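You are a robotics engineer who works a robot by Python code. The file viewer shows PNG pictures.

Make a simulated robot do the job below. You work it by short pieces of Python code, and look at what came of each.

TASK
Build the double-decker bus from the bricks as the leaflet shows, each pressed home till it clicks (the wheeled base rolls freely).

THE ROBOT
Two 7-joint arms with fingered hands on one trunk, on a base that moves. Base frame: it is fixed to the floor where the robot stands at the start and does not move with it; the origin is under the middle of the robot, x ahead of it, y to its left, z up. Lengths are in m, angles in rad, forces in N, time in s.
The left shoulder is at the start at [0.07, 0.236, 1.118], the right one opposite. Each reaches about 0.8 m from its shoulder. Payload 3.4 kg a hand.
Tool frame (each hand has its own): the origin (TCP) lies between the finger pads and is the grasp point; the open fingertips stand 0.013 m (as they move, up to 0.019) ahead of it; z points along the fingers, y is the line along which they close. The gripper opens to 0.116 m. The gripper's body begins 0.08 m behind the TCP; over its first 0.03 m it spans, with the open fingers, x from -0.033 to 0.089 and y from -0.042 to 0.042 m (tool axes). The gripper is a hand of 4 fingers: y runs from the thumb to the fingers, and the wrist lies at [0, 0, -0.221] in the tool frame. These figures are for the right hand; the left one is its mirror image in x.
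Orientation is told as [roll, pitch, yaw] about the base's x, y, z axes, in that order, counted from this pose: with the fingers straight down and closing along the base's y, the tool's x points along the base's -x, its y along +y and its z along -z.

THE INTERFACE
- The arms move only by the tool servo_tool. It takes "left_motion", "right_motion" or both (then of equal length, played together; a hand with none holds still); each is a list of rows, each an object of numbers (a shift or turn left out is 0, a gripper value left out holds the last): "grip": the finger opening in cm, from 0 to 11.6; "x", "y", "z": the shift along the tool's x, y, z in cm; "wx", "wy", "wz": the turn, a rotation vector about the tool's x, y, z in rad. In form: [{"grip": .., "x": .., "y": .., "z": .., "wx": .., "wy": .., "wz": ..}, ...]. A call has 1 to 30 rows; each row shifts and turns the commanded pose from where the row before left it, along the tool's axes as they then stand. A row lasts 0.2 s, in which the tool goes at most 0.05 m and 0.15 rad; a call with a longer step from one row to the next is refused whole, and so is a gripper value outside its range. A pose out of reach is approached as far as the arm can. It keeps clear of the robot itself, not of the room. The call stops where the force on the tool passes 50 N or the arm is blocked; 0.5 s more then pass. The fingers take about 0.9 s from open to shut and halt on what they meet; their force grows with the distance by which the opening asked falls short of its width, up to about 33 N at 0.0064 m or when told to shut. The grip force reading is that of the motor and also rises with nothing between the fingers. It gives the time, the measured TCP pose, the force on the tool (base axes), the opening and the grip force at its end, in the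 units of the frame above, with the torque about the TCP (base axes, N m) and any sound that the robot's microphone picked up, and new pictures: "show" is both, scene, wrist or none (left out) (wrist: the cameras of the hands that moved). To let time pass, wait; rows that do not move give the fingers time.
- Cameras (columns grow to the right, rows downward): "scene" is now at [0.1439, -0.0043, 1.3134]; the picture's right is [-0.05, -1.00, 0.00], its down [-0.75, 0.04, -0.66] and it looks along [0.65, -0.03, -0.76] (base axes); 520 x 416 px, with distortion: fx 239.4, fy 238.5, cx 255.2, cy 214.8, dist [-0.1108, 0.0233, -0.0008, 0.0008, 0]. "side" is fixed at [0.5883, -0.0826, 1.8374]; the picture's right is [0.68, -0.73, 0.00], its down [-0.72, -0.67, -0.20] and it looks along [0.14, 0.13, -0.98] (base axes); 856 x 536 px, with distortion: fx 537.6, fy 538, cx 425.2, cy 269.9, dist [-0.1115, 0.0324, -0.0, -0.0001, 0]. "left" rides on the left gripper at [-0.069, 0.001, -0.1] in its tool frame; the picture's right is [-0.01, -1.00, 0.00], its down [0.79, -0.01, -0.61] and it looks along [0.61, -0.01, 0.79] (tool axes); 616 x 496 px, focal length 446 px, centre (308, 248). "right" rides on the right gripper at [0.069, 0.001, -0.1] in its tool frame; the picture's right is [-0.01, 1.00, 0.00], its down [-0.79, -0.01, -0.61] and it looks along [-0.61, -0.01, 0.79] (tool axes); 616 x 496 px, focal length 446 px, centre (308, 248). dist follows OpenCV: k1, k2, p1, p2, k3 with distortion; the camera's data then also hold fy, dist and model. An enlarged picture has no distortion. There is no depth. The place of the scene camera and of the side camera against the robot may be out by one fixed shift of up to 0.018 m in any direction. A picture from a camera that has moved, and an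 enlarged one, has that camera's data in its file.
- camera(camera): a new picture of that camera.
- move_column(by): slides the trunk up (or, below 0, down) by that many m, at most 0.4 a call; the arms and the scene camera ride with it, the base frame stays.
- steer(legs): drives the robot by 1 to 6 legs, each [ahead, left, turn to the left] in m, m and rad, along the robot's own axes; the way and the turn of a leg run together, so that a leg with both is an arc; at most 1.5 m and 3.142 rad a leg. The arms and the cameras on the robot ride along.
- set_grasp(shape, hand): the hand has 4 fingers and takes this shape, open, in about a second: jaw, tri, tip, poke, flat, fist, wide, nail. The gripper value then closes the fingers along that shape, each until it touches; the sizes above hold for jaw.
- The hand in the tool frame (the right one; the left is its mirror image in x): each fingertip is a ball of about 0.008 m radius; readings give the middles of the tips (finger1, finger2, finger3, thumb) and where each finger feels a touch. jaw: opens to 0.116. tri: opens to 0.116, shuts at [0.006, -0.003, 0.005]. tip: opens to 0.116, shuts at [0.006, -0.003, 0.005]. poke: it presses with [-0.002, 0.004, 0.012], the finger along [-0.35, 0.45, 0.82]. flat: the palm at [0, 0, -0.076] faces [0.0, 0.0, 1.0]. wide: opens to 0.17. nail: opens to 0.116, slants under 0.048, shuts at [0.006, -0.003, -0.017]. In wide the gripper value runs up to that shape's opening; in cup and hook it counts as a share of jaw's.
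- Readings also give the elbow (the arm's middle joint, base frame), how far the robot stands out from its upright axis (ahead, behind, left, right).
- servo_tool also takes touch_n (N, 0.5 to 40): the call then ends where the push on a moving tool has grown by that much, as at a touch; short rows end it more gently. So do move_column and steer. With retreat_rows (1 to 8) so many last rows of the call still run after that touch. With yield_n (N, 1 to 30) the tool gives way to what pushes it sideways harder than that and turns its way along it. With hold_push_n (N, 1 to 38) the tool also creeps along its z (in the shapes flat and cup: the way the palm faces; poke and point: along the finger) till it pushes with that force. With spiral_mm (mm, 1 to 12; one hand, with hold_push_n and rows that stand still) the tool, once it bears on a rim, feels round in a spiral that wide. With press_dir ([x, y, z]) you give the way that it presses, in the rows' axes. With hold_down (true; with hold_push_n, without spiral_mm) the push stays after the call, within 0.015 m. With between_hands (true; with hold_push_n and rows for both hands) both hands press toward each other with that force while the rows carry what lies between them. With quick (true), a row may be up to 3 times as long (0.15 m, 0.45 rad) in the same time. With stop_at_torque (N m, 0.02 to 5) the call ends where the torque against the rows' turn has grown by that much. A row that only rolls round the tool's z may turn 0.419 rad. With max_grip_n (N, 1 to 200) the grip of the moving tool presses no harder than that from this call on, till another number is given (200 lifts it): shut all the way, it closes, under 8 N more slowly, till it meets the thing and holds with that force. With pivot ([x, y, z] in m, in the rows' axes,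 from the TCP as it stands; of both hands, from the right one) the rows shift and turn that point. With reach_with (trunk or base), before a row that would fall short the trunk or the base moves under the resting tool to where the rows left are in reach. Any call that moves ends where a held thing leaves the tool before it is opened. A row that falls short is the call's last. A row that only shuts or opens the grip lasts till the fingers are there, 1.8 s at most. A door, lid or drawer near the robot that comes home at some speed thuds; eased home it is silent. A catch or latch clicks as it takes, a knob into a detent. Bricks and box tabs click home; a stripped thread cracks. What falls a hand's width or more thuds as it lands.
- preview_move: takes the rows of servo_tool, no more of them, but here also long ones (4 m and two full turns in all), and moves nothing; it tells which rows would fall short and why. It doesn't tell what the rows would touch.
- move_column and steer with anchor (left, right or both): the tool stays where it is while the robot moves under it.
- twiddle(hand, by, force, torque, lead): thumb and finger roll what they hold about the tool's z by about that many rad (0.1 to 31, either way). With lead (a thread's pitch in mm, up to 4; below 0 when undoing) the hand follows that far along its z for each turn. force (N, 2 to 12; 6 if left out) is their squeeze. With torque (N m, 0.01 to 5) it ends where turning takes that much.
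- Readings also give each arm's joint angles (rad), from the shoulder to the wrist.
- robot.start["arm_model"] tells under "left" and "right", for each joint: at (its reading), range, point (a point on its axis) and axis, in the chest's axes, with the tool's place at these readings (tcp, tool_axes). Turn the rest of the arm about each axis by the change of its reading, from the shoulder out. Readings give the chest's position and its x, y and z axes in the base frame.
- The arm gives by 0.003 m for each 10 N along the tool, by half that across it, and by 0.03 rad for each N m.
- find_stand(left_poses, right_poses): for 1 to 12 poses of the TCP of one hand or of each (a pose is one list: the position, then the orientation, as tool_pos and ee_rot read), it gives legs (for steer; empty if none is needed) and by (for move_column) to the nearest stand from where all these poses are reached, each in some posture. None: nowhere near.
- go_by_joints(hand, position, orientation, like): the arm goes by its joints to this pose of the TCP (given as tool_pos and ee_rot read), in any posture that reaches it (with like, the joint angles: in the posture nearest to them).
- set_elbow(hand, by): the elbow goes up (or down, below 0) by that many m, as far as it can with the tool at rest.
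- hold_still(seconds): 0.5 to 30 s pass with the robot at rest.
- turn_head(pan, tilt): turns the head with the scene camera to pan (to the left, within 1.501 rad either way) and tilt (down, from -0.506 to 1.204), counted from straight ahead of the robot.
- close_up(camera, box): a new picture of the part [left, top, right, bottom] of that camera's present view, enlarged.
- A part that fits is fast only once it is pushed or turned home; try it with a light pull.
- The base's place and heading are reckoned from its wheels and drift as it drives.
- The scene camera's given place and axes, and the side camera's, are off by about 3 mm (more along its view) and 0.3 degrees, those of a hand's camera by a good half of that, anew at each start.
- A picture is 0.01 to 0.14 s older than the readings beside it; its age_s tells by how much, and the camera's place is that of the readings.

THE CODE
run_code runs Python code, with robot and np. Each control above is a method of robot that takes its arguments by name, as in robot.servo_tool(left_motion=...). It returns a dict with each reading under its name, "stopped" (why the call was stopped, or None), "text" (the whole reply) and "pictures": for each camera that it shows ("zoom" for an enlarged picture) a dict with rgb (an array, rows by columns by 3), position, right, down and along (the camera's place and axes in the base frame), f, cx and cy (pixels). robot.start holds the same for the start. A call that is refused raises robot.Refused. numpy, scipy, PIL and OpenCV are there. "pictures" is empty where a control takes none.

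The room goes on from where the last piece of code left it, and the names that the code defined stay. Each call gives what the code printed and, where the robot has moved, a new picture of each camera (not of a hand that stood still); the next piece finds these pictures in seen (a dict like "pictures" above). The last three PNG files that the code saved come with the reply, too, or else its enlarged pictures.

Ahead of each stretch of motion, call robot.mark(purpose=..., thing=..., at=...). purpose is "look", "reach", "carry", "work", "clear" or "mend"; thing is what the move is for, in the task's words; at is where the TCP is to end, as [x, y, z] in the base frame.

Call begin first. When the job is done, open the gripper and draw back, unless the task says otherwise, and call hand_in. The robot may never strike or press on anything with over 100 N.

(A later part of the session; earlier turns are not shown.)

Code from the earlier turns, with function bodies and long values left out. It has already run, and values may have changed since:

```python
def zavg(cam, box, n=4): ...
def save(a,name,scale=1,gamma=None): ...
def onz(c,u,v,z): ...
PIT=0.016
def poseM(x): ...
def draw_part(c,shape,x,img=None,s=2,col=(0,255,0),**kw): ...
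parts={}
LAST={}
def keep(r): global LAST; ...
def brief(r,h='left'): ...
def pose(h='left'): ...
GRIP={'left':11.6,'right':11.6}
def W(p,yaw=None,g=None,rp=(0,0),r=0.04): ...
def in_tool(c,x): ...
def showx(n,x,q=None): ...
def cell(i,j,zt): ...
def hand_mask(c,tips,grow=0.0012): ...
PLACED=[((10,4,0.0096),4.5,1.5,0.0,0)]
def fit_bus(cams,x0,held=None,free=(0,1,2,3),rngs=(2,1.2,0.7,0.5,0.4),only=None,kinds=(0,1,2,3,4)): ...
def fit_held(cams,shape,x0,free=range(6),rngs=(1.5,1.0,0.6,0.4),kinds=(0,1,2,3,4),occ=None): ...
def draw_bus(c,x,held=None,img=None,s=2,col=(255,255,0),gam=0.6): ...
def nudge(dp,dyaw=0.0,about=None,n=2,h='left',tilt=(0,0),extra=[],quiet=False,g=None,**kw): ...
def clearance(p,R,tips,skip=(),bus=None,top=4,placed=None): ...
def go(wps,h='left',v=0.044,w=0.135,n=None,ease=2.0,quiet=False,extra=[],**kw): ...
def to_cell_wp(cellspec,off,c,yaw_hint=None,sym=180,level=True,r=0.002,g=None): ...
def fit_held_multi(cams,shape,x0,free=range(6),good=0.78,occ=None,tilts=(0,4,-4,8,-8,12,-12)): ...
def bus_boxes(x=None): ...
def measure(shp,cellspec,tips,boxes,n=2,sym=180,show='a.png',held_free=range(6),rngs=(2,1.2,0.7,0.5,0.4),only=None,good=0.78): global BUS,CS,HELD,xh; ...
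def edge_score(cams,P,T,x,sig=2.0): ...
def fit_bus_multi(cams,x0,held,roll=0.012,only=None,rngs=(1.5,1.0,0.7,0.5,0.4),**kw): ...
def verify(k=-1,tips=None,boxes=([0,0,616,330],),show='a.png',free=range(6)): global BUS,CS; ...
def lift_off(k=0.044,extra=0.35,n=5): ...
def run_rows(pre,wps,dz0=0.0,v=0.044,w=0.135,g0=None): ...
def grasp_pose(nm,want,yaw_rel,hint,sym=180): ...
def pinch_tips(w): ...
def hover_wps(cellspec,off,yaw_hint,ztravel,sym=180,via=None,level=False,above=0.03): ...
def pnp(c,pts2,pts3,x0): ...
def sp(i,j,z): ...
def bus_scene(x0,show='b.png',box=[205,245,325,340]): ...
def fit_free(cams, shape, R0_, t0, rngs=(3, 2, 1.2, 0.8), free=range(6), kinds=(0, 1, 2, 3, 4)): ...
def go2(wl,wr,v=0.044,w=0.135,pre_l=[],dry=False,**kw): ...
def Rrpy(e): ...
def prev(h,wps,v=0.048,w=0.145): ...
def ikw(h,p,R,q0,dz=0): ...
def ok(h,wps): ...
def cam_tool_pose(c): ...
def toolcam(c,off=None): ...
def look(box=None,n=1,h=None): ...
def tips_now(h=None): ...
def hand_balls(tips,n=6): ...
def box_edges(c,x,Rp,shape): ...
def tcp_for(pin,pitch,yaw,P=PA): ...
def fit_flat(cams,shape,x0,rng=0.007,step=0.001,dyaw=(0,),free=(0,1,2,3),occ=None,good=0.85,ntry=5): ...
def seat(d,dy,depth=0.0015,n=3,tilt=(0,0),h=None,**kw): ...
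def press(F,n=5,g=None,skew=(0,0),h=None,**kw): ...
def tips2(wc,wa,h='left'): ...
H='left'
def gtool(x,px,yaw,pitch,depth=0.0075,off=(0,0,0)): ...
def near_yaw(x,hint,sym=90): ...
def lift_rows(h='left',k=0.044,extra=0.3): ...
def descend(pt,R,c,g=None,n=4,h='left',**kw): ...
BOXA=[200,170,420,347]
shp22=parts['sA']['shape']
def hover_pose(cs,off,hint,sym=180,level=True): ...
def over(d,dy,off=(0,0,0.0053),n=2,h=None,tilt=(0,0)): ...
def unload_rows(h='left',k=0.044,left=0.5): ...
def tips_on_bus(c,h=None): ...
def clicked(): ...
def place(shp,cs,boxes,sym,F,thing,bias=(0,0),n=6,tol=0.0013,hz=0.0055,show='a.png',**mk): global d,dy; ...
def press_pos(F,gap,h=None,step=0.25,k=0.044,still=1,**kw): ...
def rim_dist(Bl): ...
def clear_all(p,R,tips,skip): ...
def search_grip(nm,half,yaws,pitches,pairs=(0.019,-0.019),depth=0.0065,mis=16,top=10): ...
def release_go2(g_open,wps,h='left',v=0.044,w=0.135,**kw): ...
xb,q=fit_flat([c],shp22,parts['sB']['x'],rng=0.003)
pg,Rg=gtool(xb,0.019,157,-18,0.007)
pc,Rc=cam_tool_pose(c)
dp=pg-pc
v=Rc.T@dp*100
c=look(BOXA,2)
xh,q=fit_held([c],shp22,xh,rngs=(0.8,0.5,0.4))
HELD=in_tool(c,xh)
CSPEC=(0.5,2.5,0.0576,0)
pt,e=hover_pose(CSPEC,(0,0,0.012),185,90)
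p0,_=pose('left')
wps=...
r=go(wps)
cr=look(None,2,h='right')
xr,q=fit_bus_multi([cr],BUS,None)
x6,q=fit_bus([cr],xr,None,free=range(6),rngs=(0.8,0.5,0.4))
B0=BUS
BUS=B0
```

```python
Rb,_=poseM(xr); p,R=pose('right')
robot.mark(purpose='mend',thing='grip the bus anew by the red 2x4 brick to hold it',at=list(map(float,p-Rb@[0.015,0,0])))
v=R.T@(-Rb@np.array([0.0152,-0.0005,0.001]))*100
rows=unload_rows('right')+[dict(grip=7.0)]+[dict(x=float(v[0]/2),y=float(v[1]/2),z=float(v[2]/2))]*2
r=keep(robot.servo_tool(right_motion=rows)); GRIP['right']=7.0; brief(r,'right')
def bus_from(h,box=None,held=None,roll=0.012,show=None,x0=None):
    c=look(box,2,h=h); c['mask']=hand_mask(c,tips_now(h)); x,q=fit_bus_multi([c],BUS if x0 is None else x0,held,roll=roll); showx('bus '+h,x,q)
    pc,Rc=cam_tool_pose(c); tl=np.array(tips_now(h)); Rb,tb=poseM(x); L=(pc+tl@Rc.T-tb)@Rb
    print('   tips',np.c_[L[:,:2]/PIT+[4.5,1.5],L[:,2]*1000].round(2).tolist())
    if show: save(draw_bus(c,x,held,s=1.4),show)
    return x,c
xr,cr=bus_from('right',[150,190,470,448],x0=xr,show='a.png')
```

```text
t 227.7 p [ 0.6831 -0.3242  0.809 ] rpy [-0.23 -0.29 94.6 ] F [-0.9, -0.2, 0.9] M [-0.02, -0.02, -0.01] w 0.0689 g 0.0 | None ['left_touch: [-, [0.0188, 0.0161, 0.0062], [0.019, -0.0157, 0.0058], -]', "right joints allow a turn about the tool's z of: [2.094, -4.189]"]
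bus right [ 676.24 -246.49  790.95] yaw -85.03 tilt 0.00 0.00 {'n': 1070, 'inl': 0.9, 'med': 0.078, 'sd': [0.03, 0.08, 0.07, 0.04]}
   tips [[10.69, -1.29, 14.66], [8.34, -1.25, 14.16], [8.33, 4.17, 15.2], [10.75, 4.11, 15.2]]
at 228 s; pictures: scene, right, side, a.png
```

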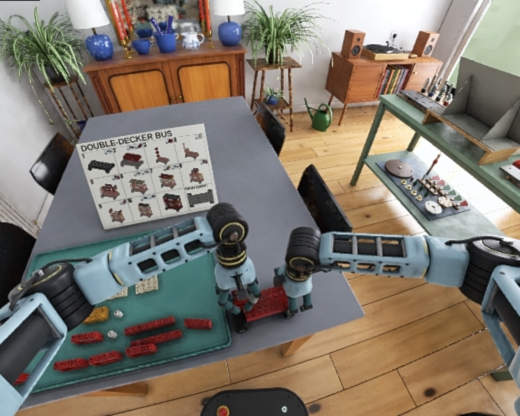

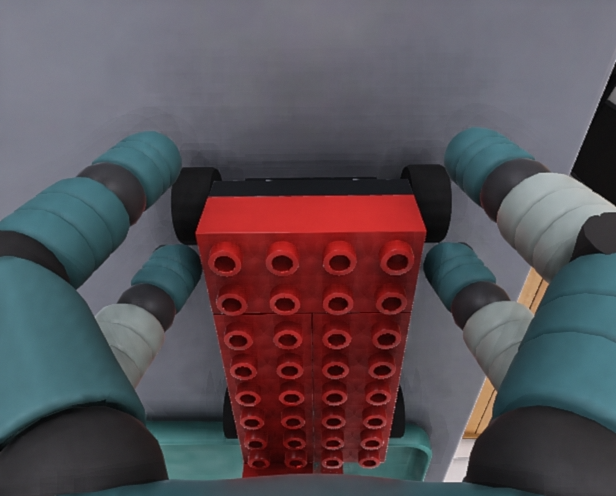

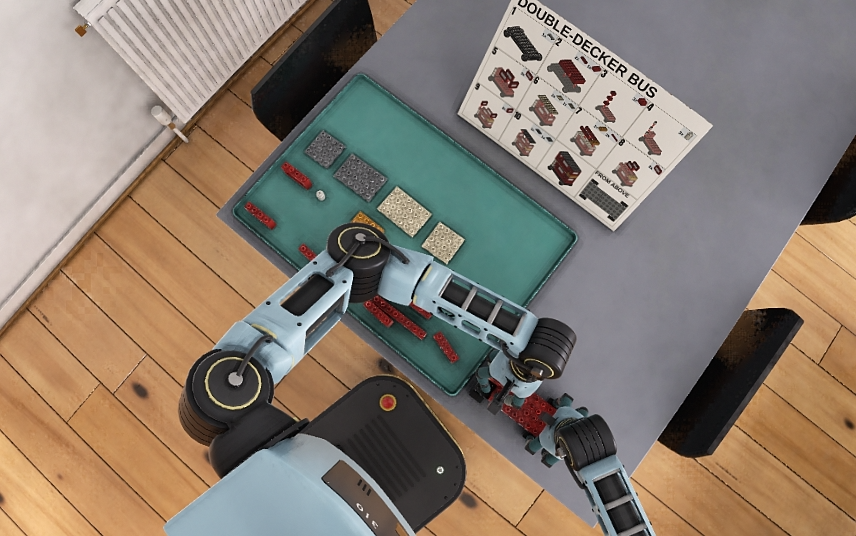

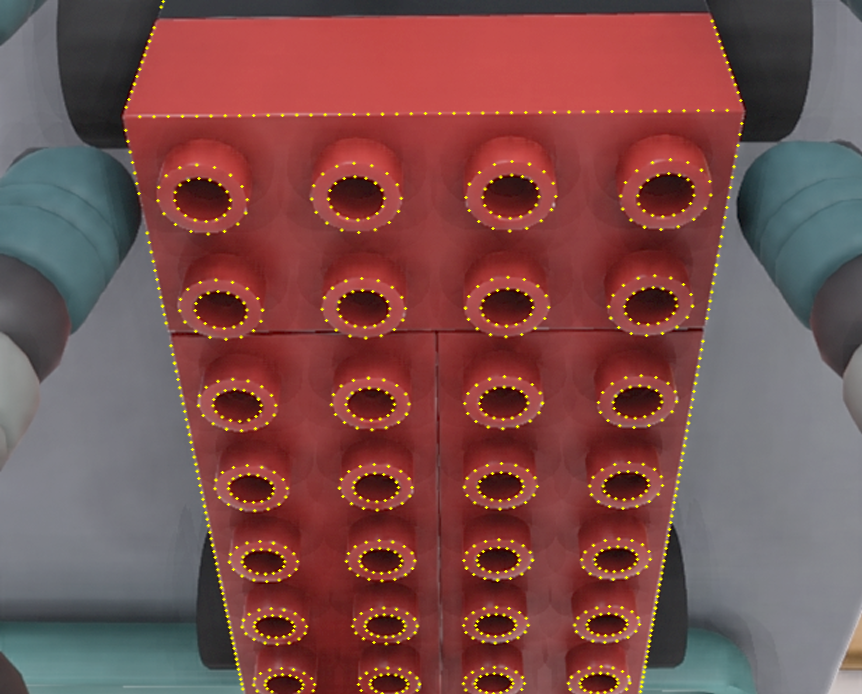

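```python
r=keep(robot.servo_tool(right_motion=[dict(z=0.15),dict(grip=3.9)],max_grip_n=10)); GRIP['right']=3.9; brief(r,'right')
robot.mark(purpose='work',thing='roll the bus back under the third 2x2 brick',at=list(map(float,pose('right')[0]+Rb@[0.009,0,0])))
r=nudge(Rb@np.array([0.0088,0,0.0]),n=3,h='right'); print(tips_now('right'))
BUS[:3]=[0.677,-0.2555,0.789]
BX3=[[130,100,480,382]]
d,dy=measure(shp22,CSPEC,tips_now(),BX3,sym=90)
```

```text
t 233.0 p [ 0.6838 -0.3238  0.8078] rpy [-0.23 -0.29 94.6 ] F [0.2, -0.4, -0.2] M [-0.02, -0.02, -0.01] w 0.0451 g 10.1 | None ['left_touch: [-, [0.0188, 0.0163, 0.0056], [0.0191, -0.0159, 0.0056], -]', "right joints allow a turn about the tool's z of: [2.094, -4.189]"]
t 234.1 p [ 0.6842 -0.3346  0.8074] rpy [-0.23 -0.29 94.6 ] F [0.6, 0.0, -0.7] M [0.0, -0.04, 0.04] w 0.0451 g 10.5 | None ['left_touch: [-, [0.0188, 0.016, 0.0057], [0.0193, -0.0165, 0.0052], -]', "right joints allow a turn about the tool's z of: [2.094, -4.014]"]
[[0.0195, 0.0199, 0.0021], [-0.0187, 0.0376, 0.0047], [-0.0187, -0.0366, 0.0054], [0.019, -0.0247, 0.0032]]
held [ 688.96 -190.73  853.78] yaw 4.37 tilt -0.36 0.70 {'n': 238, 'inl': 0.93, 'med': 0.052, 'sd': [0.12, 0.05, 0.31, 0.26, 0.43, 0.28]}
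bus  [ 677.99 -255.92  788.93] yaw -84.83 tilt 0.00 0.00 {'n': 330, 'inl': 0.73, 'med': 0.098, 'sd': [0.07, 0.07, 0.25, 0.08]}
off along/across/up [0.07 0.8  7.26] yaw -0.8 in hand [19.54 -0.19  1.4 ]
at 234 s; pictures: scene, right, side, a.png
```

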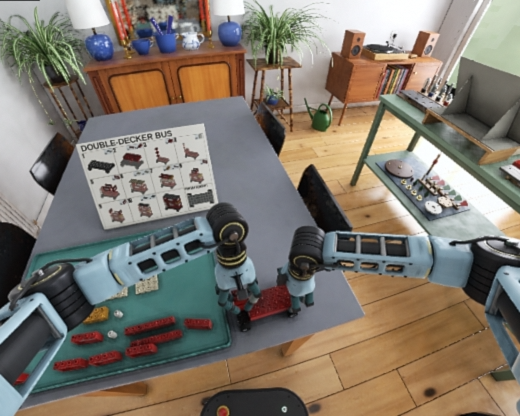

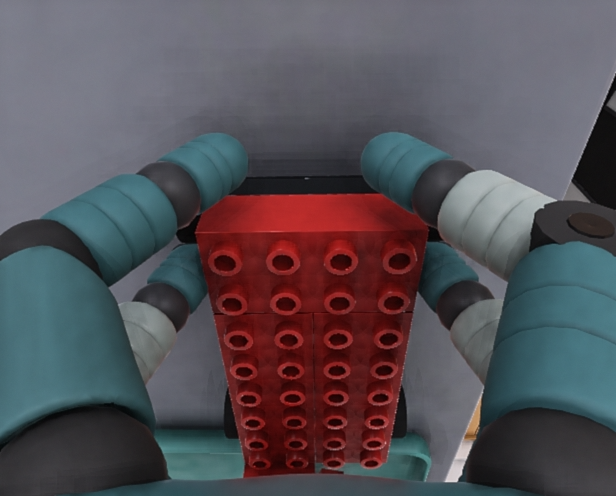

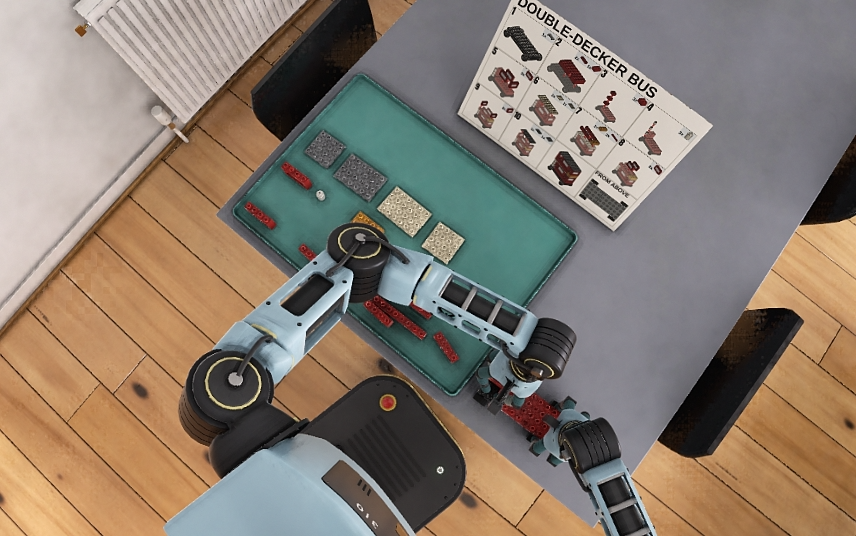

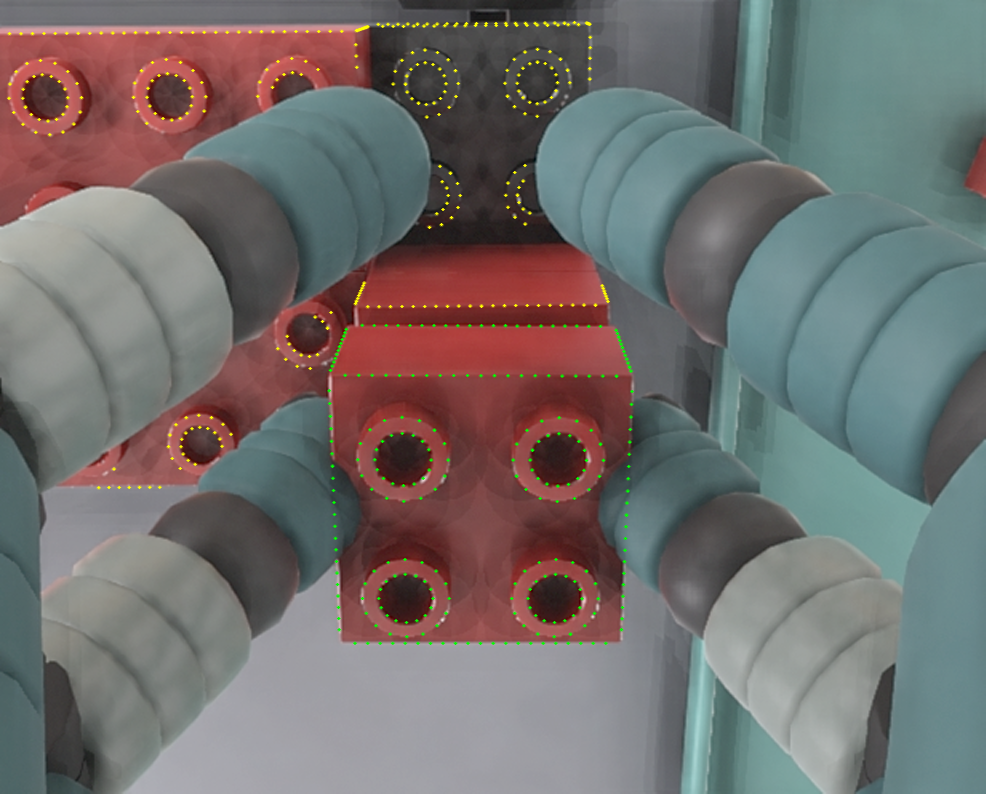

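```python
def place(shp,cs,boxes,sym,F,thing,bias=(0,0),tol=0.0013,hz=0.0055,show='a.png',depth=0.002,ytol=1.2,**mk):
    global d,dy
    for k in range(3):
        if np.abs(d[:2]).max()<tol and abs(dy)<ytol and d[2]<0.0085: break
        over(d,dy,(bias[0],bias[1],hz)); d,dy=measure(shp,cs,tips_now(),boxes,sym=sym,show=show,**mk)
    else: print('not aligned'); return False
    robot.mark(purpose='work',thing='press the %s home'%thing,at=list(map(float,pose(H)[0]-[0,0,d[2]])))
    seat(d,dy,depth=depth); ck=clicked()
    d,dy=measure(shp,cs,tips_now(),boxes,sym=sym,show=show,**mk)
    if ck: return True
    if np.abs(d[:2]).max()>0.0009 or d[2]>0.0042: print('not engaged?'); return False
    ck=press_pos(F,d[2]); d,dy=measure(shp,cs,tips_now(),boxes,sym=sym,show=show,**mk); print('click',ck,tips_now()); return ck
ck=place(shp22,CSPEC,BX3,90,17,'third red 2x2 brick'); brief(LAST,'right')
```

```text
t 236.0 p [ 0.669  -0.1911  0.8556] rpy [  -0.23  -18.05 -174.64] F [0.1, -0.4, 1.9] M [0.02, -0.06, -0.02] w 0.0112 g 0.0 | None ['left_touch: [-, [0.019, 0.0157, 0.0059], [0.0194, -0.0159, 0.0058], -]', "left joints allow a turn about the tool's z of: [5.934, 0.0]"]
held [ 688.22 -190.43  848.58] yaw 5.30 tilt -0.32 -0.22 {'n': 238, 'inl': 0.93, 'med': 0.06, 'sd': [0.13, 0.05, 0.3, 0.27, 0.42, 0.29]}
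bus  [ 678.26 -255.83  787.9 ] yaw -84.62 tilt 0.00 0.00 {'n': 310, 'inl': 0.8, 'med': 0.097, 'sd': [0.07, 0.07, 0.28, 0.08]}
off along/across/up [-0.18  0.05  3.08] yaw -0.09 in hand [19.39 -0.21  1.29]
t 239.3 p [ 0.6698 -0.1931  0.8515] rpy [  -0.23  -17.82 -174.69] F [-0.7, 0.3, 14.4] M [0.06, -0.24, -0.01] w 0.0113 g 0.0 | None ['left_touch: [-, [0.0198, 0.0165, 0.0062], [0.0188, -0.0158, 0.0061], -]', "left joints allow a turn about the tool's z of: [5.934, 0.0]", 'heard: click']
held [ 687.03 -190.66  844.63] yaw 5.14 tilt -0.18 -0.17 {'n': 237, 'inl': 0.93, 'med': 0.057, 'sd': [0.13, 0.04, 0.3, 0.28, 0.42, 0.4]}
bus  [ 676.77 -256.    787.06] yaw -84.85 tilt 0.00 0.00 {'n': 301, 'inl': 0.86, 'med': 0.086, 'sd': [0.07, 0.07, 0.26, 0.09]}
off along/across/up [-0.15  0.08 -0.03] yaw -0.01 in hand [19.11 -0.29  0.3 ]
click True [[-0.0186, 0.0129, 0.0047], [0.0192, 0.0169, 0.0059], [0.0187, -0.0163, 0.0062], [-0.019, -0.0134, 0.0047]]
t 239.3 p [ 0.6838 -0.3347  0.8076] rpy [-0.17 -0.29 94.6 ] F [1.3, -1.0, -1.3] M [-0.03, 0.03, 0.01] w 0.0451 g 10.5 | None ['left_touch: [-, [0.0198, 0.0165, 0.0062], [0.0188, -0.0158, 0.0061], -]', "left joints allow a turn about the tool's z of: [5.934, 0.0]", 'heard: click']
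at 240 s; pictures: scene, left, side, a.png
```

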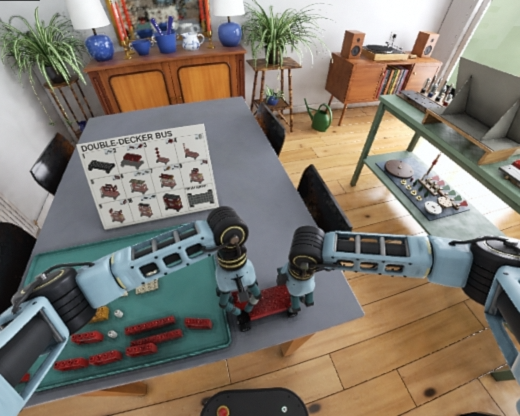

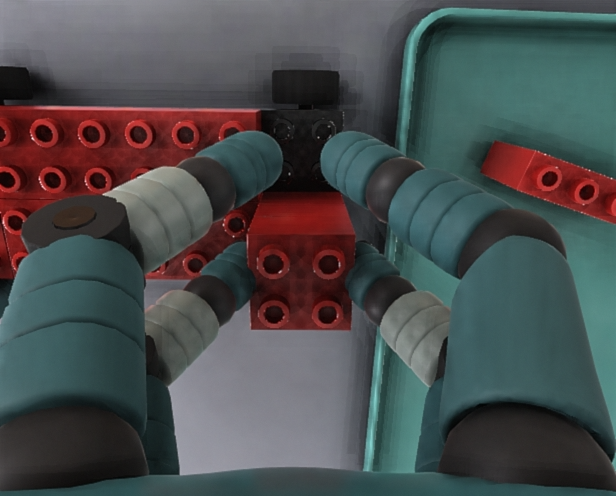

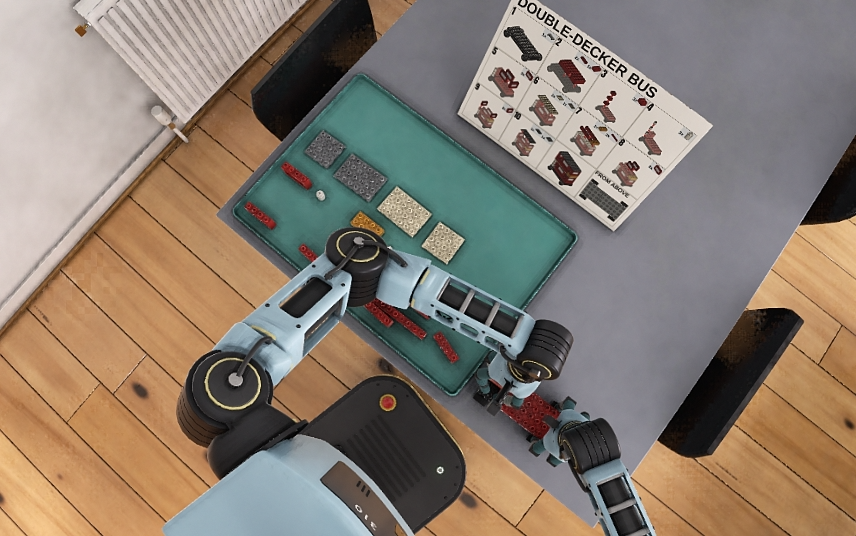

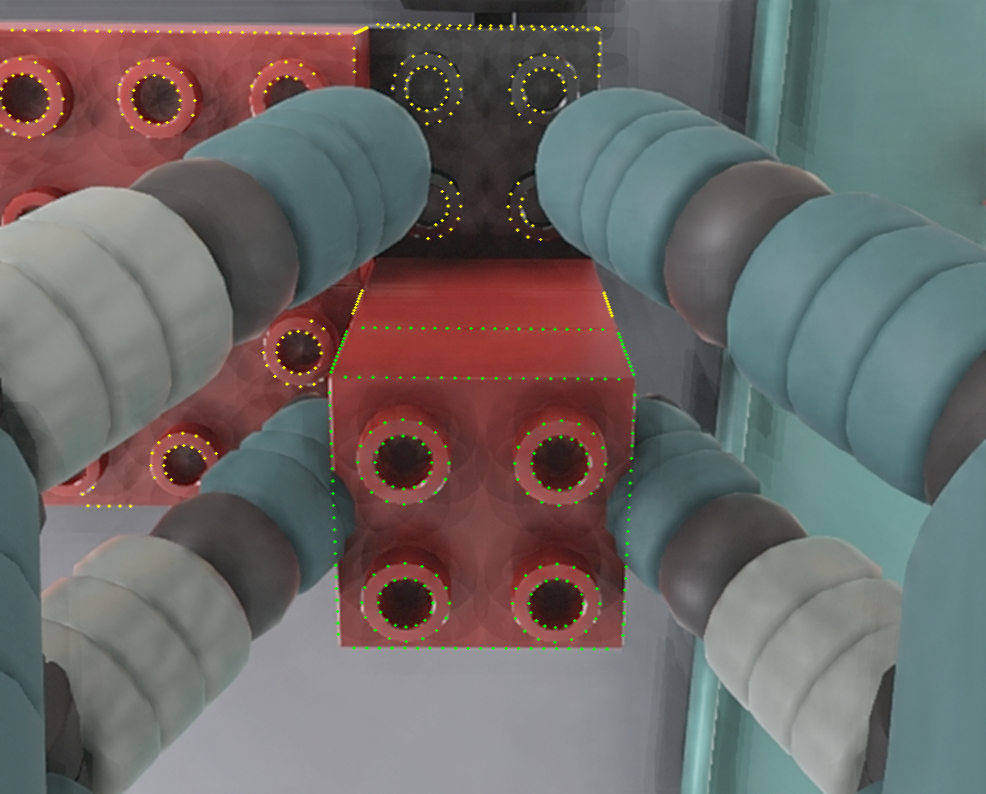

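```python
PLACED.append((shp22,0.5,2.5,0.0576,0)); shpR=parts['cA']['shape']
BUS[:4]=[0.6772,-0.2558,0.7885,np.radians(-85.0)]
for lvl in (1,2,3):
    x=cell(0,0,0.0192*lvl)
    for yw in (136,140,143,146,150):
        p,R=gtool(x,0.019,yw,0,0.005); print(lvl,yw,clearance(p,R,tips2(0.019,0.019),top=3),clearance(p,R,tips2(0.006,0.012),top=2))
for nm in ('cA','cB','cC'):
    print(nm); res=search_grip(nm,0.0078,range(60,200,8),(0,),pairs=(0.019,),depth=0.006,top=5)
```

```text
1 136 [(1.4, 'bus5', 2), (1.5, 'bus4', 2), (4.6, 'bus2', 1)] [(0.9, 'bus5', 2), (1.9, 'bus6', 2)]
1 140 [(3.0, 'bus2', 1), (3.0, 'bus4', 2), (3.0, 'bus5', 2)] [(2.6, 'bus5', 2), (3.6, 'bus6', 2)]
1 143 [(1.9, 'bus2', 1), (4.2, 'bus4', 2), (4.2, 'bus5', 2)] [(2.9, 'bus2', 1), (3.8, 'bus0', 1)]
1 146 [(0.7, 'bus2', 1), (4.5, 'bus0', 1), (5.4, 'bus4', 2)] [(2.0, 'bus2', 1), (3.5, 'bus0', 1)]
1 150 [(-0.9, 'bus2', 1), (3.9, 'bus0', 1), (6.9, 'bus4', 2)] [(0.9, 'bus2', 1), (3.1, 'bus0', 1)]
2 136 [(1.4, 'bus6', 2), (1.5, 'bus5', 2), (9.7, 'bus4', 2)] [(0.9, 'bus6', 2), (2.6, 'bus5', 2)]
2 140 [(3.0, 'bus5', 2), (3.0, 'bus6', 2), (10.5, 'bus2', 1)] [(2.6, 'bus6', 2), (3.9, 'bus5', 2)]
2 143 [(4.2, 'bus5', 2), (4.2, 'bus6', 2), (9.9, 'bus2', 1)] [(3.8, 'bus6', 2), (4.8, 'bus5', 2)]
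2 146 [(5.4, 'bus5', 2), (5.4, 'bus6', 2), (9.4, 'bus2', 1)] [(5.0, 'bus6', 2), (5.8, 'bus5', 2)]
2 150 [(6.9, 'bus5', 2), (7.0, 'bus6', 2), (8.8, 'bus2', 1)] [(6.5, 'bus6', 2), (7.0, 'bus5', 2)]
3 136 [(1.5, 'bus6', 2), (9.7, 'bus5', 2), (25.9, 'bus4', 2)] [(2.6, 'bus6', 2), (12.6, 'bus5', 2)]
3 140 [(3.0, 'bus6', 2), (10.5, 'bus5', 2), (26.5, 'bus2', 1)] [(3.9, 'bus6', 2), (13.0, 'bus5', 2)]
3 143 [(4.2, 'bus6', 2), (11.1, 'bus5', 2), (26.0, 'bus2', 1)] [(4.8, 'bus6', 2), (13.4, 'bus5', 2)]
3 146 [(5.4, 'bus6', 2), (11.8, 'bus5', 2), (25.5, 'bus2', 1)] [(5.8, 'bus6', 2), (13.8, 'bus5', 2)]
3 150 [(6.9, 'bus6', 2), (12.7, 'bus5', 2), (24.9, 'bus2', 1)] [(7.0, 'bus6', 2), (14.3, 'bus5', 2)]
cA
(-3.2, 'away', 156, 0, -24, [(-3.2, 'wA', 2), (34.3, 'g46', 2)], [(-2.3, 'wA', 2)])
(-5.6, 'away', 148, 0, -32, [(-5.6, 'wA', 3), (31.5, 'g46', 2)], [(-1.9, 'wA', 3)])
(-7.9, 'away', 164, 0, -16, [(-7.9, 'wA', 2), (37.0, 'g46', 2)], [(-4.9, 'wA', 2)])
(-7.9, 'away', 196, 0, 16, [(-7.9, 'wA', 2), (28.7, 'wC', 0)], [(-6.3, 'wA', 2)])
(-9.1, 'away', 92, 0, 2, [(1.7, 'wA', 3), (20.9, 'g46', 2)], [(-9.1, 'wA', 3)])
cB
(0.7, 'away', 164, 0, -16, [(0.9, 'y24', 2), (2.3, 'l8A', 0)], [(0.7, 'cC', 0)])
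(-1.2, 'away', 156, 0, -24, [(0.2, 'cC', 0), (2.2, 'y24', 2)], [(-1.2, 'cC', 0)])
(-1.7, 'away', 172, 0, -8, [(-1.7, 'l8A', 0), (0.2, 'y24', 2)], [(1.9, 'cC', 3)])
(-1.8, 'away', 180, 0, 0, [(-1.8, 'l8A', 0), (-0.2, 'y24', 2)], [(-0.1, 'cC', 3)])
(-1.9, 'away', 188, 0, 8, [(-1.7, 'cC', 3), (-0.4, 'wC', 3)], [(-1.9, 'cC', 3)])
cC
(-7.6, 'away', 164, 0, -16, [(-7.6, 'wE', 0), (-4.0, 'wC', 2)], [(-5.1, 'wE', 0)])
(-8.6, 'away', 172, 0, -8, [(-7.7, 'wC', 2), (-3.5, 'wE', 0)], [(-8.6, 'wC', 2)])
(-9.1, 'away', 156, 0, -24, [(-9.1, 'wE', 0), (-3.3, 'wC', 3)], [(-6.4, 'wE', 0)])
(-9.6, 'away', 100, 0, 10, [(-0.1, 'wE', 0), (1.1, 'wC', 3)], [(-9.6, 'wC', 3)])
(-10.2, 'away', 148, 0, -32, [(-10.2, 'wE', 0), (-8.9, 'wC', 3)], [(-6.8, 'wE', 0)])
at 240 s; pictures: none, as the robot has not moved
```

```python
def balls(p,R,tips):
    Bl=hand_balls(tips,7); Bl[:,:3]=Bl[:,:3]@R.T+p; return Bl
TO=tips2(0.0185,0.0185); TC=tips2(0.006,0.012); TM=tips2(0.012,0.014)
def best_by_pitch(x,skip,yaws,pitches,depth):
    for pit in pitches:
        out=[]
        for yw in yaws:
            p,R=gtool(x,0.019,yw,pit,depth); a=sorted(clearance(p,R,TO,skip=skip,top=1)+clearance(p,R,TC,skip=skip,top=1)); out.append((a[0][0],yw,a[0][1]))
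        out.sort(reverse=True); print('  ',pit,out[:4])
for nm,skip in (('cA',('cA',)),('cB',('cB',)),('cC',('cC','cB'))):
    print(nm); best_by_pitch(parts[nm]['x'],skip,range(0,360,6),(0,-10,-20,-30),0.006)
for lvl in (1,2,3):
    print('level',lvl); best_by_pitch(cell(0,0,0.0192*lvl),(),range(0,360,4),(0,-10,-20,-30),0.005)
```

```text
cA
   0 [(22.1, 258, 'g46'), (21.5, 264, 'g46'), (21.2, 270, 'g46'), (20.9, 276, 'g46')]
   -10 [(21.2, 282, 'g46'), (21.0, 264, 'g46'), (20.9, 276, 'g46'), (20.9, 270, 'g46')]
   -20 [(20.6, 276, 'g46'), (20.3, 270, 'g46'), (20.3, 264, 'g46'), (18.3, 282, 'wA')]
   -30 [(19.4, 270, 'g46'), (18.4, 276, 'wA'), (17.8, 264, 'wA'), (15.1, 282, 'wA')]
cB
   0 [(15.3, 288, 'l8A'), (14.2, 294, 'l8A'), (13.8, 282, 'l8A'), (12.6, 300, 't46')]
   -10 [(14.2, 288, 'cC'), (13.9, 294, 'y24'), (12.3, 282, 'cC'), (11.3, 300, 'y24')]
   -20 [(11.6, 288, 'cC'), (11.1, 294, 'y24'), (10.0, 282, 'cC'), (9.8, 258, 'wC')]
   -30 [(9.6, 240, 'y24'), (9.5, 246, 'wC'), (8.2, 270, 'cC'), (8.0, 294, 'y24')]
cC
   0 [(1.7, 330, 'wC'), (-1.0, 336, 'wC'), (-2.0, 324, 'l8A'), (-3.8, 342, 'wC')]
   -10 [(0.3, 324, 'l8A'), (-1.3, 330, 'wC'), (-2.7, 162, 'wE'), (-3.2, 318, 'l8A')]
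   -20 [(0.3, 318, 'l8A'), (-1.5, 324, 'wC'), (-2.0, 162, 'wC'), (-2.3, 30, 'wC')]
   -30 [(2.7, 258, 'l8A'), (2.5, 264, 'l8A'), (1.6, 252, 'l8A'), (1.2, 270, 'wE')]
level 1
   0 [(2.6, 140, 'bus5'), (1.5, 144, 'bus2'), (0.9, 136, 'bus5'), (-0.0, 148, 'bus2')]
   -10 [(0.3, 144, 'bus2'), (-0.1, 140, 'bus5'), (-1.3, 148, 'bus2'), (-1.9, 136, 'bus5')]
   -20 [(-2.5, 148, 'bus2'), (-2.7, 144, 'bus6'), (-4.1, 152, 'bus2'), (-4.8, 140, 'bus6')]
   -30 [(-5.4, 152, 'bus2'), (-6.3, 148, 'bus6'), (-6.5, 156, 'bus2'), (-6.7, 196, 'bus2')]
level 2
   0 [(8.2, 156, 'bus2'), (7.9, 160, 'bus2'), (7.3, 164, 'bus2'), (7.2, 152, 'bus6')]
   -10 [(7.9, 160, 'bus2'), (7.3, 164, 'bus2'), (6.8, 156, 'bus6'), (6.7, 168, 'bus2')]
   -20 [(7.3, 164, 'bus2'), (6.7, 168, 'bus2'), (6.2, 172, 'bus2'), (6.0, 160, 'bus6')]
   -30 [(6.7, 168, 'bus2'), (6.2, 172, 'bus2'), (5.8, 176, 'bus2'), (5.6, 164, 'bus6')]
level 3
   0 [(16.0, 184, 'bus6'), (15.3, 180, 'bus6'), (14.5, 188, 'bus6'), (14.4, 176, 'bus6')]
   -10 [(14.9, 180, 'bus6'), (14.6, 184, 'bus6'), (13.8, 176, 'bus6'), (13.0, 188, 'bus6')]
   -20 [(13.9, 180, 'bus6'), (12.7, 176, 'bus6'), (12.5, 184, 'bus6'), (11.4, 172, 'bus6')]
   -30 [(11.4, 180, 'bus6'), (11.3, 176, 'bus6'), (9.9, 172, 'bus6'), (9.7, 184, 'bus6')]
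at 240 s; pictures: none, as the robot has not moved
```

```python
x=parts['cB']['x']; pg,Rg=gtool(x,-0.019,106,0,0.006); p0,_=pose('left')
wps=[W(p0+[0,0,0.045],185,3.9,rp=(0,-18),r=0.015),W([0.70,-0.02,0.895],145,3.0,rp=(0,-8),r=0.1),W(pg+[0,0,0.08],106,2.4,r=0.03),W(pg+[0,0,0.04],106,2.4)]
print(pg,prev('left',wps))
robot.mark(purpose='reach',thing='first white round brick',at=list(map(float,pg)))
r=release_go2(3.9,wps); brief(r,'right')
c=look([140,0,470,265],2); c['mask']=hand_mask(c,tips_now())
xb,q=fit_flat([c],shpR,x,rng=0.005,free=(0,1,2)); showx('cB',xb,q); save(draw_part(c,shpR,xb,s=1.3),'a.png')
xr,cr=bus_from('right',[150,190,470,448])
```

```text
[0.73023064 0.12195003 0.7792    ] (14, 'every row is in reach')
t 247.1 p [0.7295 0.1228 0.8186] rpy [  0.34  -0.11 106.05] F [-0.5, 0.5, 0.3] M [0.01, 0.03, -0.01] w 0.0256 g 0.0 | None ["left joints allow a turn about the tool's z of: [4.014, -1.92]", 'heard: pop']
   err mm [-0.73  0.85 -0.6 ] rows 18
t 247.1 p [ 0.684  -0.3318  0.8076] rpy [-0.17 -0.29 94.6 ] F [-0.6, -0.1, -0.4] M [-0.01, -0.02, 0.02] w 0.045 g 10.4 | None ["left joints allow a turn about the tool's z of: [4.014, -1.92]", 'heard: pop']
cB [725.99 139.03 779.54] yaw 0.00 tilt 0.00 0.00 {'n': 140, 'inl': 0.97, 'med': 0.047, 'sd': [0.09, 0.29, 0.74]}
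bus right [ 678.22 -252.18  790.43] yaw -84.93 tilt 0.00 0.00 {'n': 986, 'inl': 0.91, 'med': 0.075, 'sd': [0.03, 0.09, 0.07, 0.04]}
   tips [[10.66, 0.21, 15.99], [8.27, -0.88, 13.47], [8.3, 3.76, 13.04], [10.65, 3.0, 15.05]]
at 248 s; pictures: scene, left, side, a.png
```

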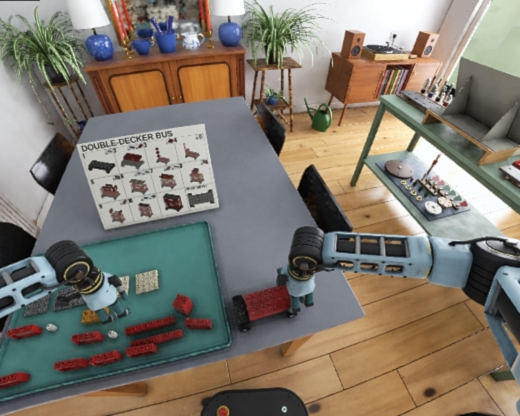

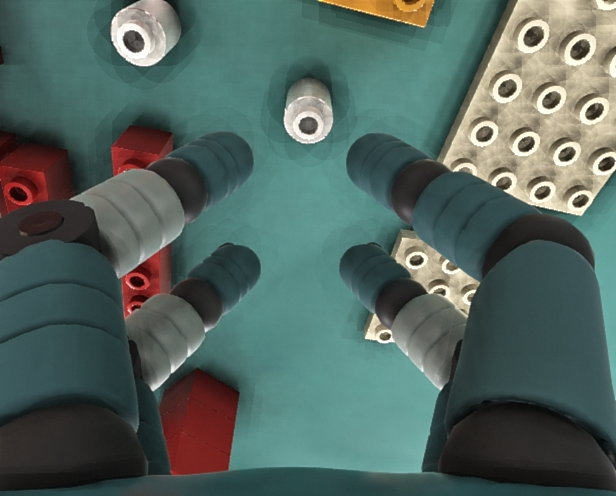

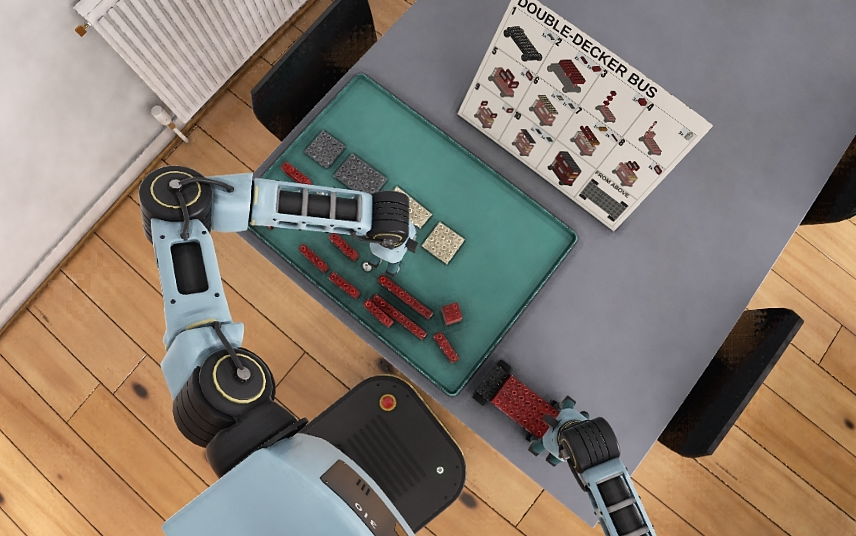

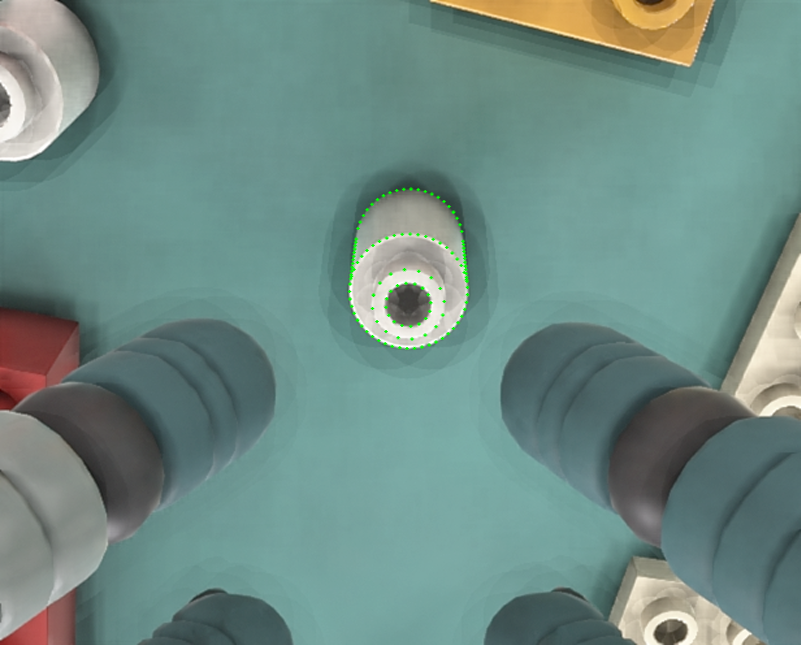

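```python
print(LAST['text'])
z=zavg('scene',[140,270,270,374],3); save(z,'a.png',1.5,0.7)
z1=zavg('side',[400,285,530,366],3); save(z1,'b.png',1.1,0.7)
```

```text
time: 247.1
left_tool_pos: [0.7295, 0.1228, 0.8186]
left_ee_rot: [0.006, -0.002, 1.851]
left_ft_force: [-0.5, 0.5, 0.3]
left_moment: [0.01, 0.03, -0.01]
left_gripper_width: 0.0256
left_grasp_force: 0.0
left_shape: tip
left_fingertips: [[-0.0203, 0.0199, 0.0039], [0.019, 0.02, 0.0044], [0.019, -0.0202, 0.0056], [-0.0184, -0.0196, 0.0039]]
left_joint angles: [0.728, 1.326, -1.229, 1.974, -1.946, 1.218, 1.112]
left_elbow: [0.5206, 0.3118, 1.156]
right_tool_pos: [0.684, -0.3318, 0.8076]
right_ee_rot: [-0.003, -0.005, 1.651]
right_ft_force: [-0.6, -0.1, -0.4]
right_moment: [-0.01, -0.02, 0.02]
right_gripper_width: 0.045
right_grasp_force: 10.4
right_shape: jaw
right_fingertips: [[0.0195, 0.0199, 0.0021], [-0.0187, 0.0376, 0.0047], [-0.0187, -0.0366, 0.0054], [0.019, -0.0247, 0.0032]]
right_touch: [-, [-0.0185, 0.0321, 0.0044], [-0.0194, -0.0319, 0.0053], -]
right_joint angles: [1.119, 0.679, -1.66, 1.847, -2.025, 1.314, 1.009]
right_elbow: [0.5215, -0.5782, 1.1182]
left joints allow a turn about the tool's z of: [4.014, -1.92]
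trunk travel left (down, up): [-0.726, 0.214]
robot x, y, heading: [0.3099, -0.1594, -0.15]
stands out: [0.465, 0.263, 0.563, 0.448]
chest position: [0.3112, -0.1557, 1.2196]
chest axes: [[0.9884, -0.1516, -0.0022], [0.1516, 0.9884, -0.0007], [0.0023, 0.0004, 1.0]]
head pan, tilt: [-0.047, 0.853]
heard: pop
at 251 s; pictures: a.png, b.png
```

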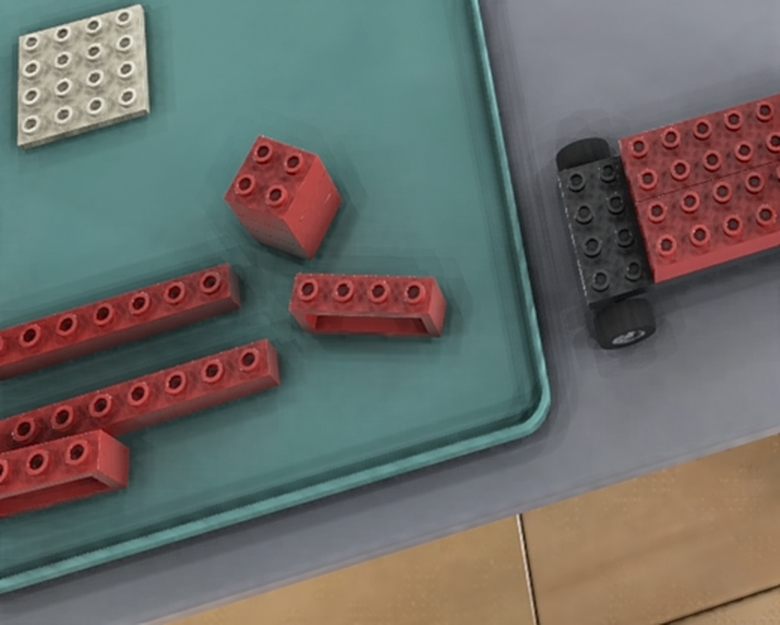

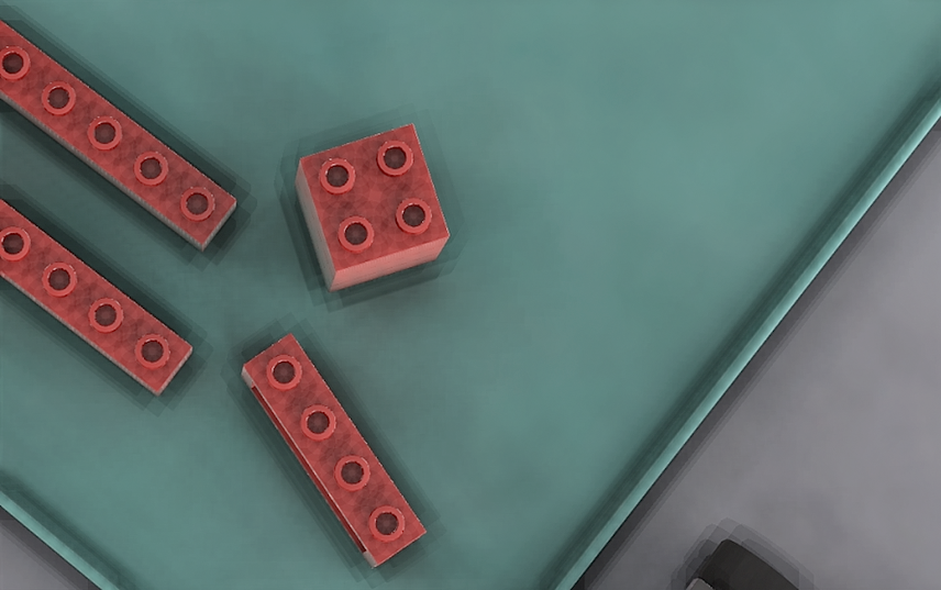

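```python
parts['cB']['x']=np.r_[xb[:2],0.7802,0,0,0]
del PLACED[4:]; shpS=(2,2,0.0576)
z['position']=np.array(z['position'])+[0.0074,-0.0056,-0.0005]
x0=np.r_[onz(z,269/1.5,173/1.5,0.8186+0.004)[:2],0.8186,np.radians(-30),0,0]
xs,q=fit_flat([z],shpS,x0,rng=0.004,step=0.002,dyaw=(-6,0,6),free=(0,1,3)); showx('stack',xs,q)
parts['stack']=dict(shape=shpS,x=xs)
yw=near_yaw(xs,150); pg,Rg=gtool(xs,-0.019,yw,0,0.007); print(pg,yw,clearance(pg,Rg,tips2(0.030,0.030),skip=('stack',)))
p0,_=pose('left')
robot.mark(purpose='mend',thing='stack of three red 2x2 bricks that came off',at=list(map(float,pg)))
r=go([W(p0+[0,-0.03,0.055],115,3.2,r=0.04),W(pg+[0,0.0,0.058],yw,4.4,r=0.015),W(pg+[0,0,0.032],yw,4.4)],v=0.035)
c=look([140,0,470,265],2); c['mask']=hand_mask(c,tips_now())
xs,q=fit_flat([c],shpS,xs,rng=0.005); showx('stack',xs,q); save(draw_part(c,shpS,xs,s=1.3),'a.png')
```

```text
stack [714.98 -43.4  818.6 ] yaw -29.92 tilt 0.00 0.00 {'n': 410, 'inl': 0.55, 'med': 0.166, 'sd': [0.06, 0.04, 0.18]}
[ 0.73144995 -0.05287415  0.8166    ] 150.0822525574671 [(24.1, 'wG', 0), (40.9, 'l8A', 3), (59.1, 'l8B', 0), (79.1, 't44', 2)]
t 253.9 p [ 0.7305 -0.0524  0.8472] rpy [ 1.1000e-01 -2.9000e-01  1.5011e+02] F [-0.5, 0.2, -0.5] M [-0.03, -0.02, -0.01] w 0.0434 g 0.0 | None ["left joints allow a turn about the tool's z of: [5.411, -1.222]"]
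   err mm [-0.95  0.47 -1.4 ] rows 9
stack [716.29 -41.31 819.87] yaw -29.55 tilt 0.00 0.00 {'n': 372, 'inl': 0.94, 'med': 0.075, 'sd': [0.08, 0.05, 0.23, 0.18]}
at 254 s; pictures: scene, left, side, a.png
```

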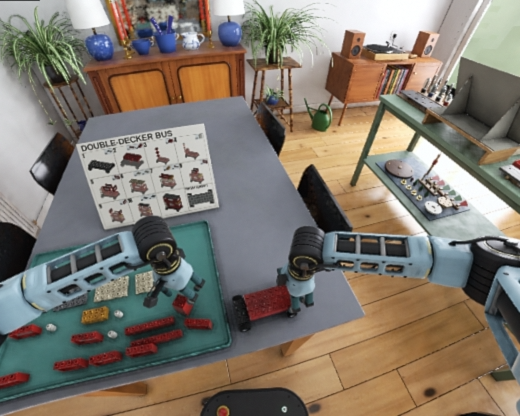

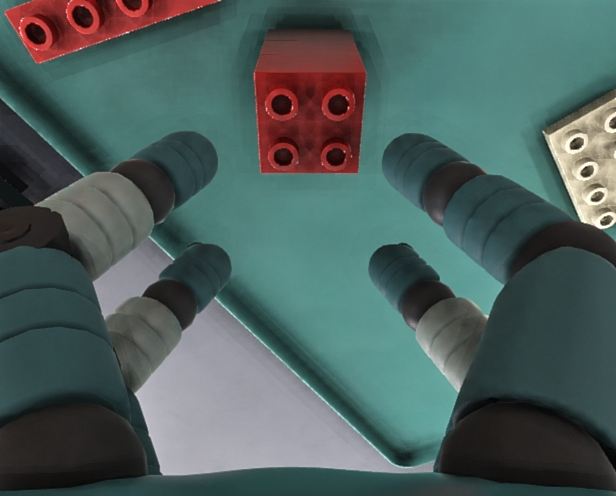

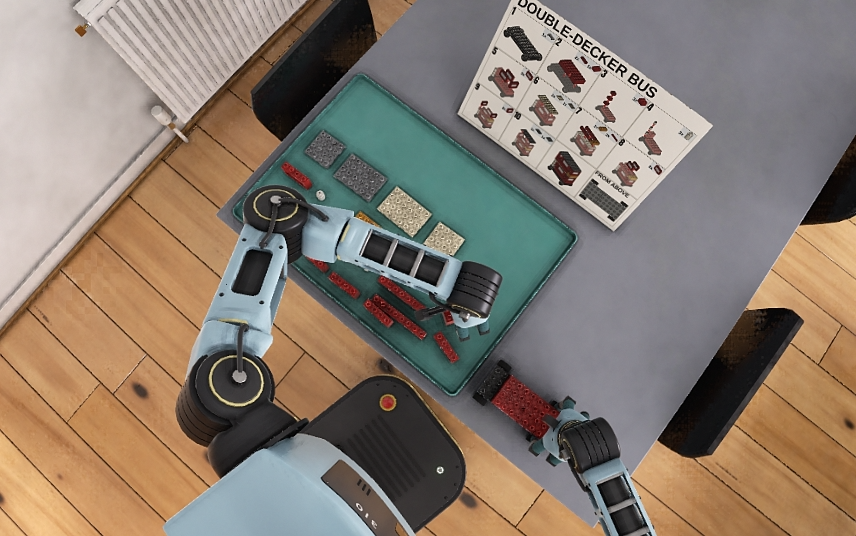

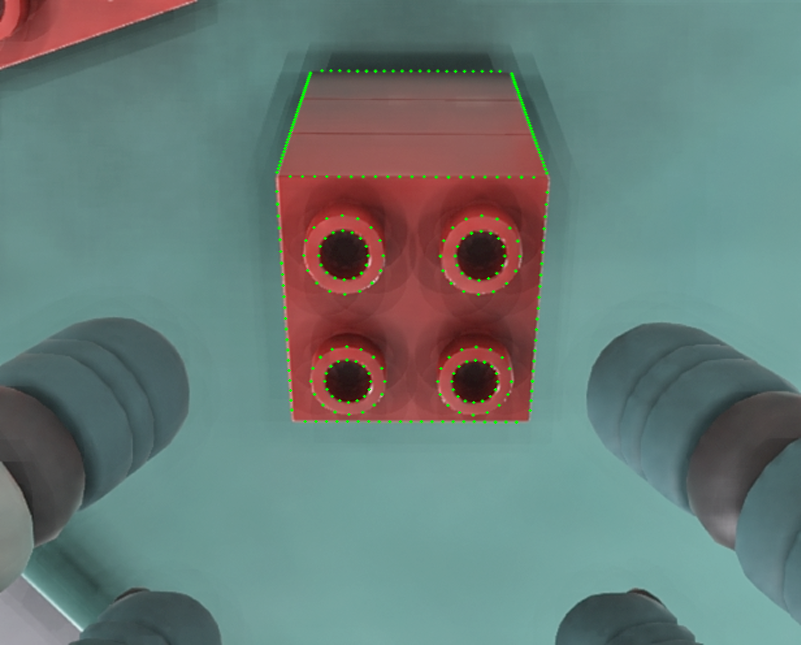

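```python
def pick(nm,x,px,yw,pit,depth,c,g,N,box,sym=90,n=4,gopen=None,free=(0,1,2,3),hold_free=range(6)):
    global HELD,xh
    shp=parts[nm]['shape']; rnd=len(shp)>3
    pg,Rg=gtool(x,px,yw if rnd else near_yaw(x,yw,sym),pit,depth); descend(pg,Rg,c,g=gopen,n=n)
    c=look(box,2); c['mask']=hand_mask(c,tips_now()); xb,q=fit_flat([c],shp,x,rng=0.003,free=(0,1,2) if rnd else free); showx(nm,xb,q)
    pg,Rg=gtool(xb,px,yw if rnd else near_yaw(xb,yw,sym),pit,depth); pc,Rc=cam_tool_pose(c); dp=pg-pc; print('left to go',(dp*1000).round(2))
    assert np.abs(dp).max()<0.004 and abs(LAST['left_ft_force'][2])<2.5 and q['inl']>0.6
    v=Rc.T@dp*100
    r=keep(robot.servo_tool(left_motion=([dict(x=float(v[0]),y=float(v[1]),z=float(v[2])),dict(z=0.0)] if np.abs(dp).max()>0.0009 else [])+[dict(grip=float(g))],max_grip_n=N)); GRIP['left']=g; brief(r); print(tips_now())
    c=look(box,2); c['mask']=hand_mask(c,tips_now())
    xh,q=fit_held_multi([c],shp,xb,free=hold_free); showx('held',xh,q); HELD=in_tool(c,xh); print('in hand',(HELD[0]*1000).round(2))
    save(draw_part(c,shp,xh,s=1.0),'a.png'); parts.pop(nm)
pick('stack',xs,-0.019,150,0,0.008,c,0.8,24,[160,10,450,244])
```

```text
move [  1.6   2.1 -32.3] [-0.1  -0.22  0.4 ]
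t 257.6 p [ 0.7329 -0.0523  0.8174] rpy [-6.0000e-02  1.7000e-01  1.5052e+02] F [-0.2, -0.1, 0.3] M [0.0, 0.03, 0.02] w 0.0434 g 0.0 | None ["left joints allow a turn about the tool's z of: [5.411, -1.222]"]
stack [715.77 -40.81 817.79] yaw -29.47 tilt 0.00 0.00 {'n': 370, 'inl': 0.96, 'med': 0.074, 'sd': [0.09, 0.06, 0.19, 0.18]}
left to go [-0.2   0.53 -0.97]
t 259.9 p [ 0.7322 -0.0512  0.8154] rpy [-6.000e-02  1.700e-01  1.504e+02] F [0.1, 0.7, -0.5] M [0.0, 0.0, 0.03] w 0.0225 g 24.7 | None ['left_mean force: [0.03, 0.06, 0.46]', 'left_touch: [[-0.0187, 0.0163, 0.0046], -, -, [-0.0182, -0.0139, 0.0039]]', "left joints allow a turn about the tool's z of: [5.411, -1.222]"]
[[-0.0198, 0.022, 0.0052], [0.0195, 0.0046, 0.0003], [0.0192, -0.0056, -0.0001], [-0.018, -0.0187, 0.0048]]
held [715.22 -42.81 817.34] yaw -29.90 tilt 1.19 -1.06 {'n': 319, 'inl': 0.98, 'med': 0.045, 'sd': [0.09, 0.06, 0.2, 0.2, 0.11, 0.11]}
in hand [-19.43   1.59  -4.67]
at 260 s; pictures: scene, left, side, a.png
```

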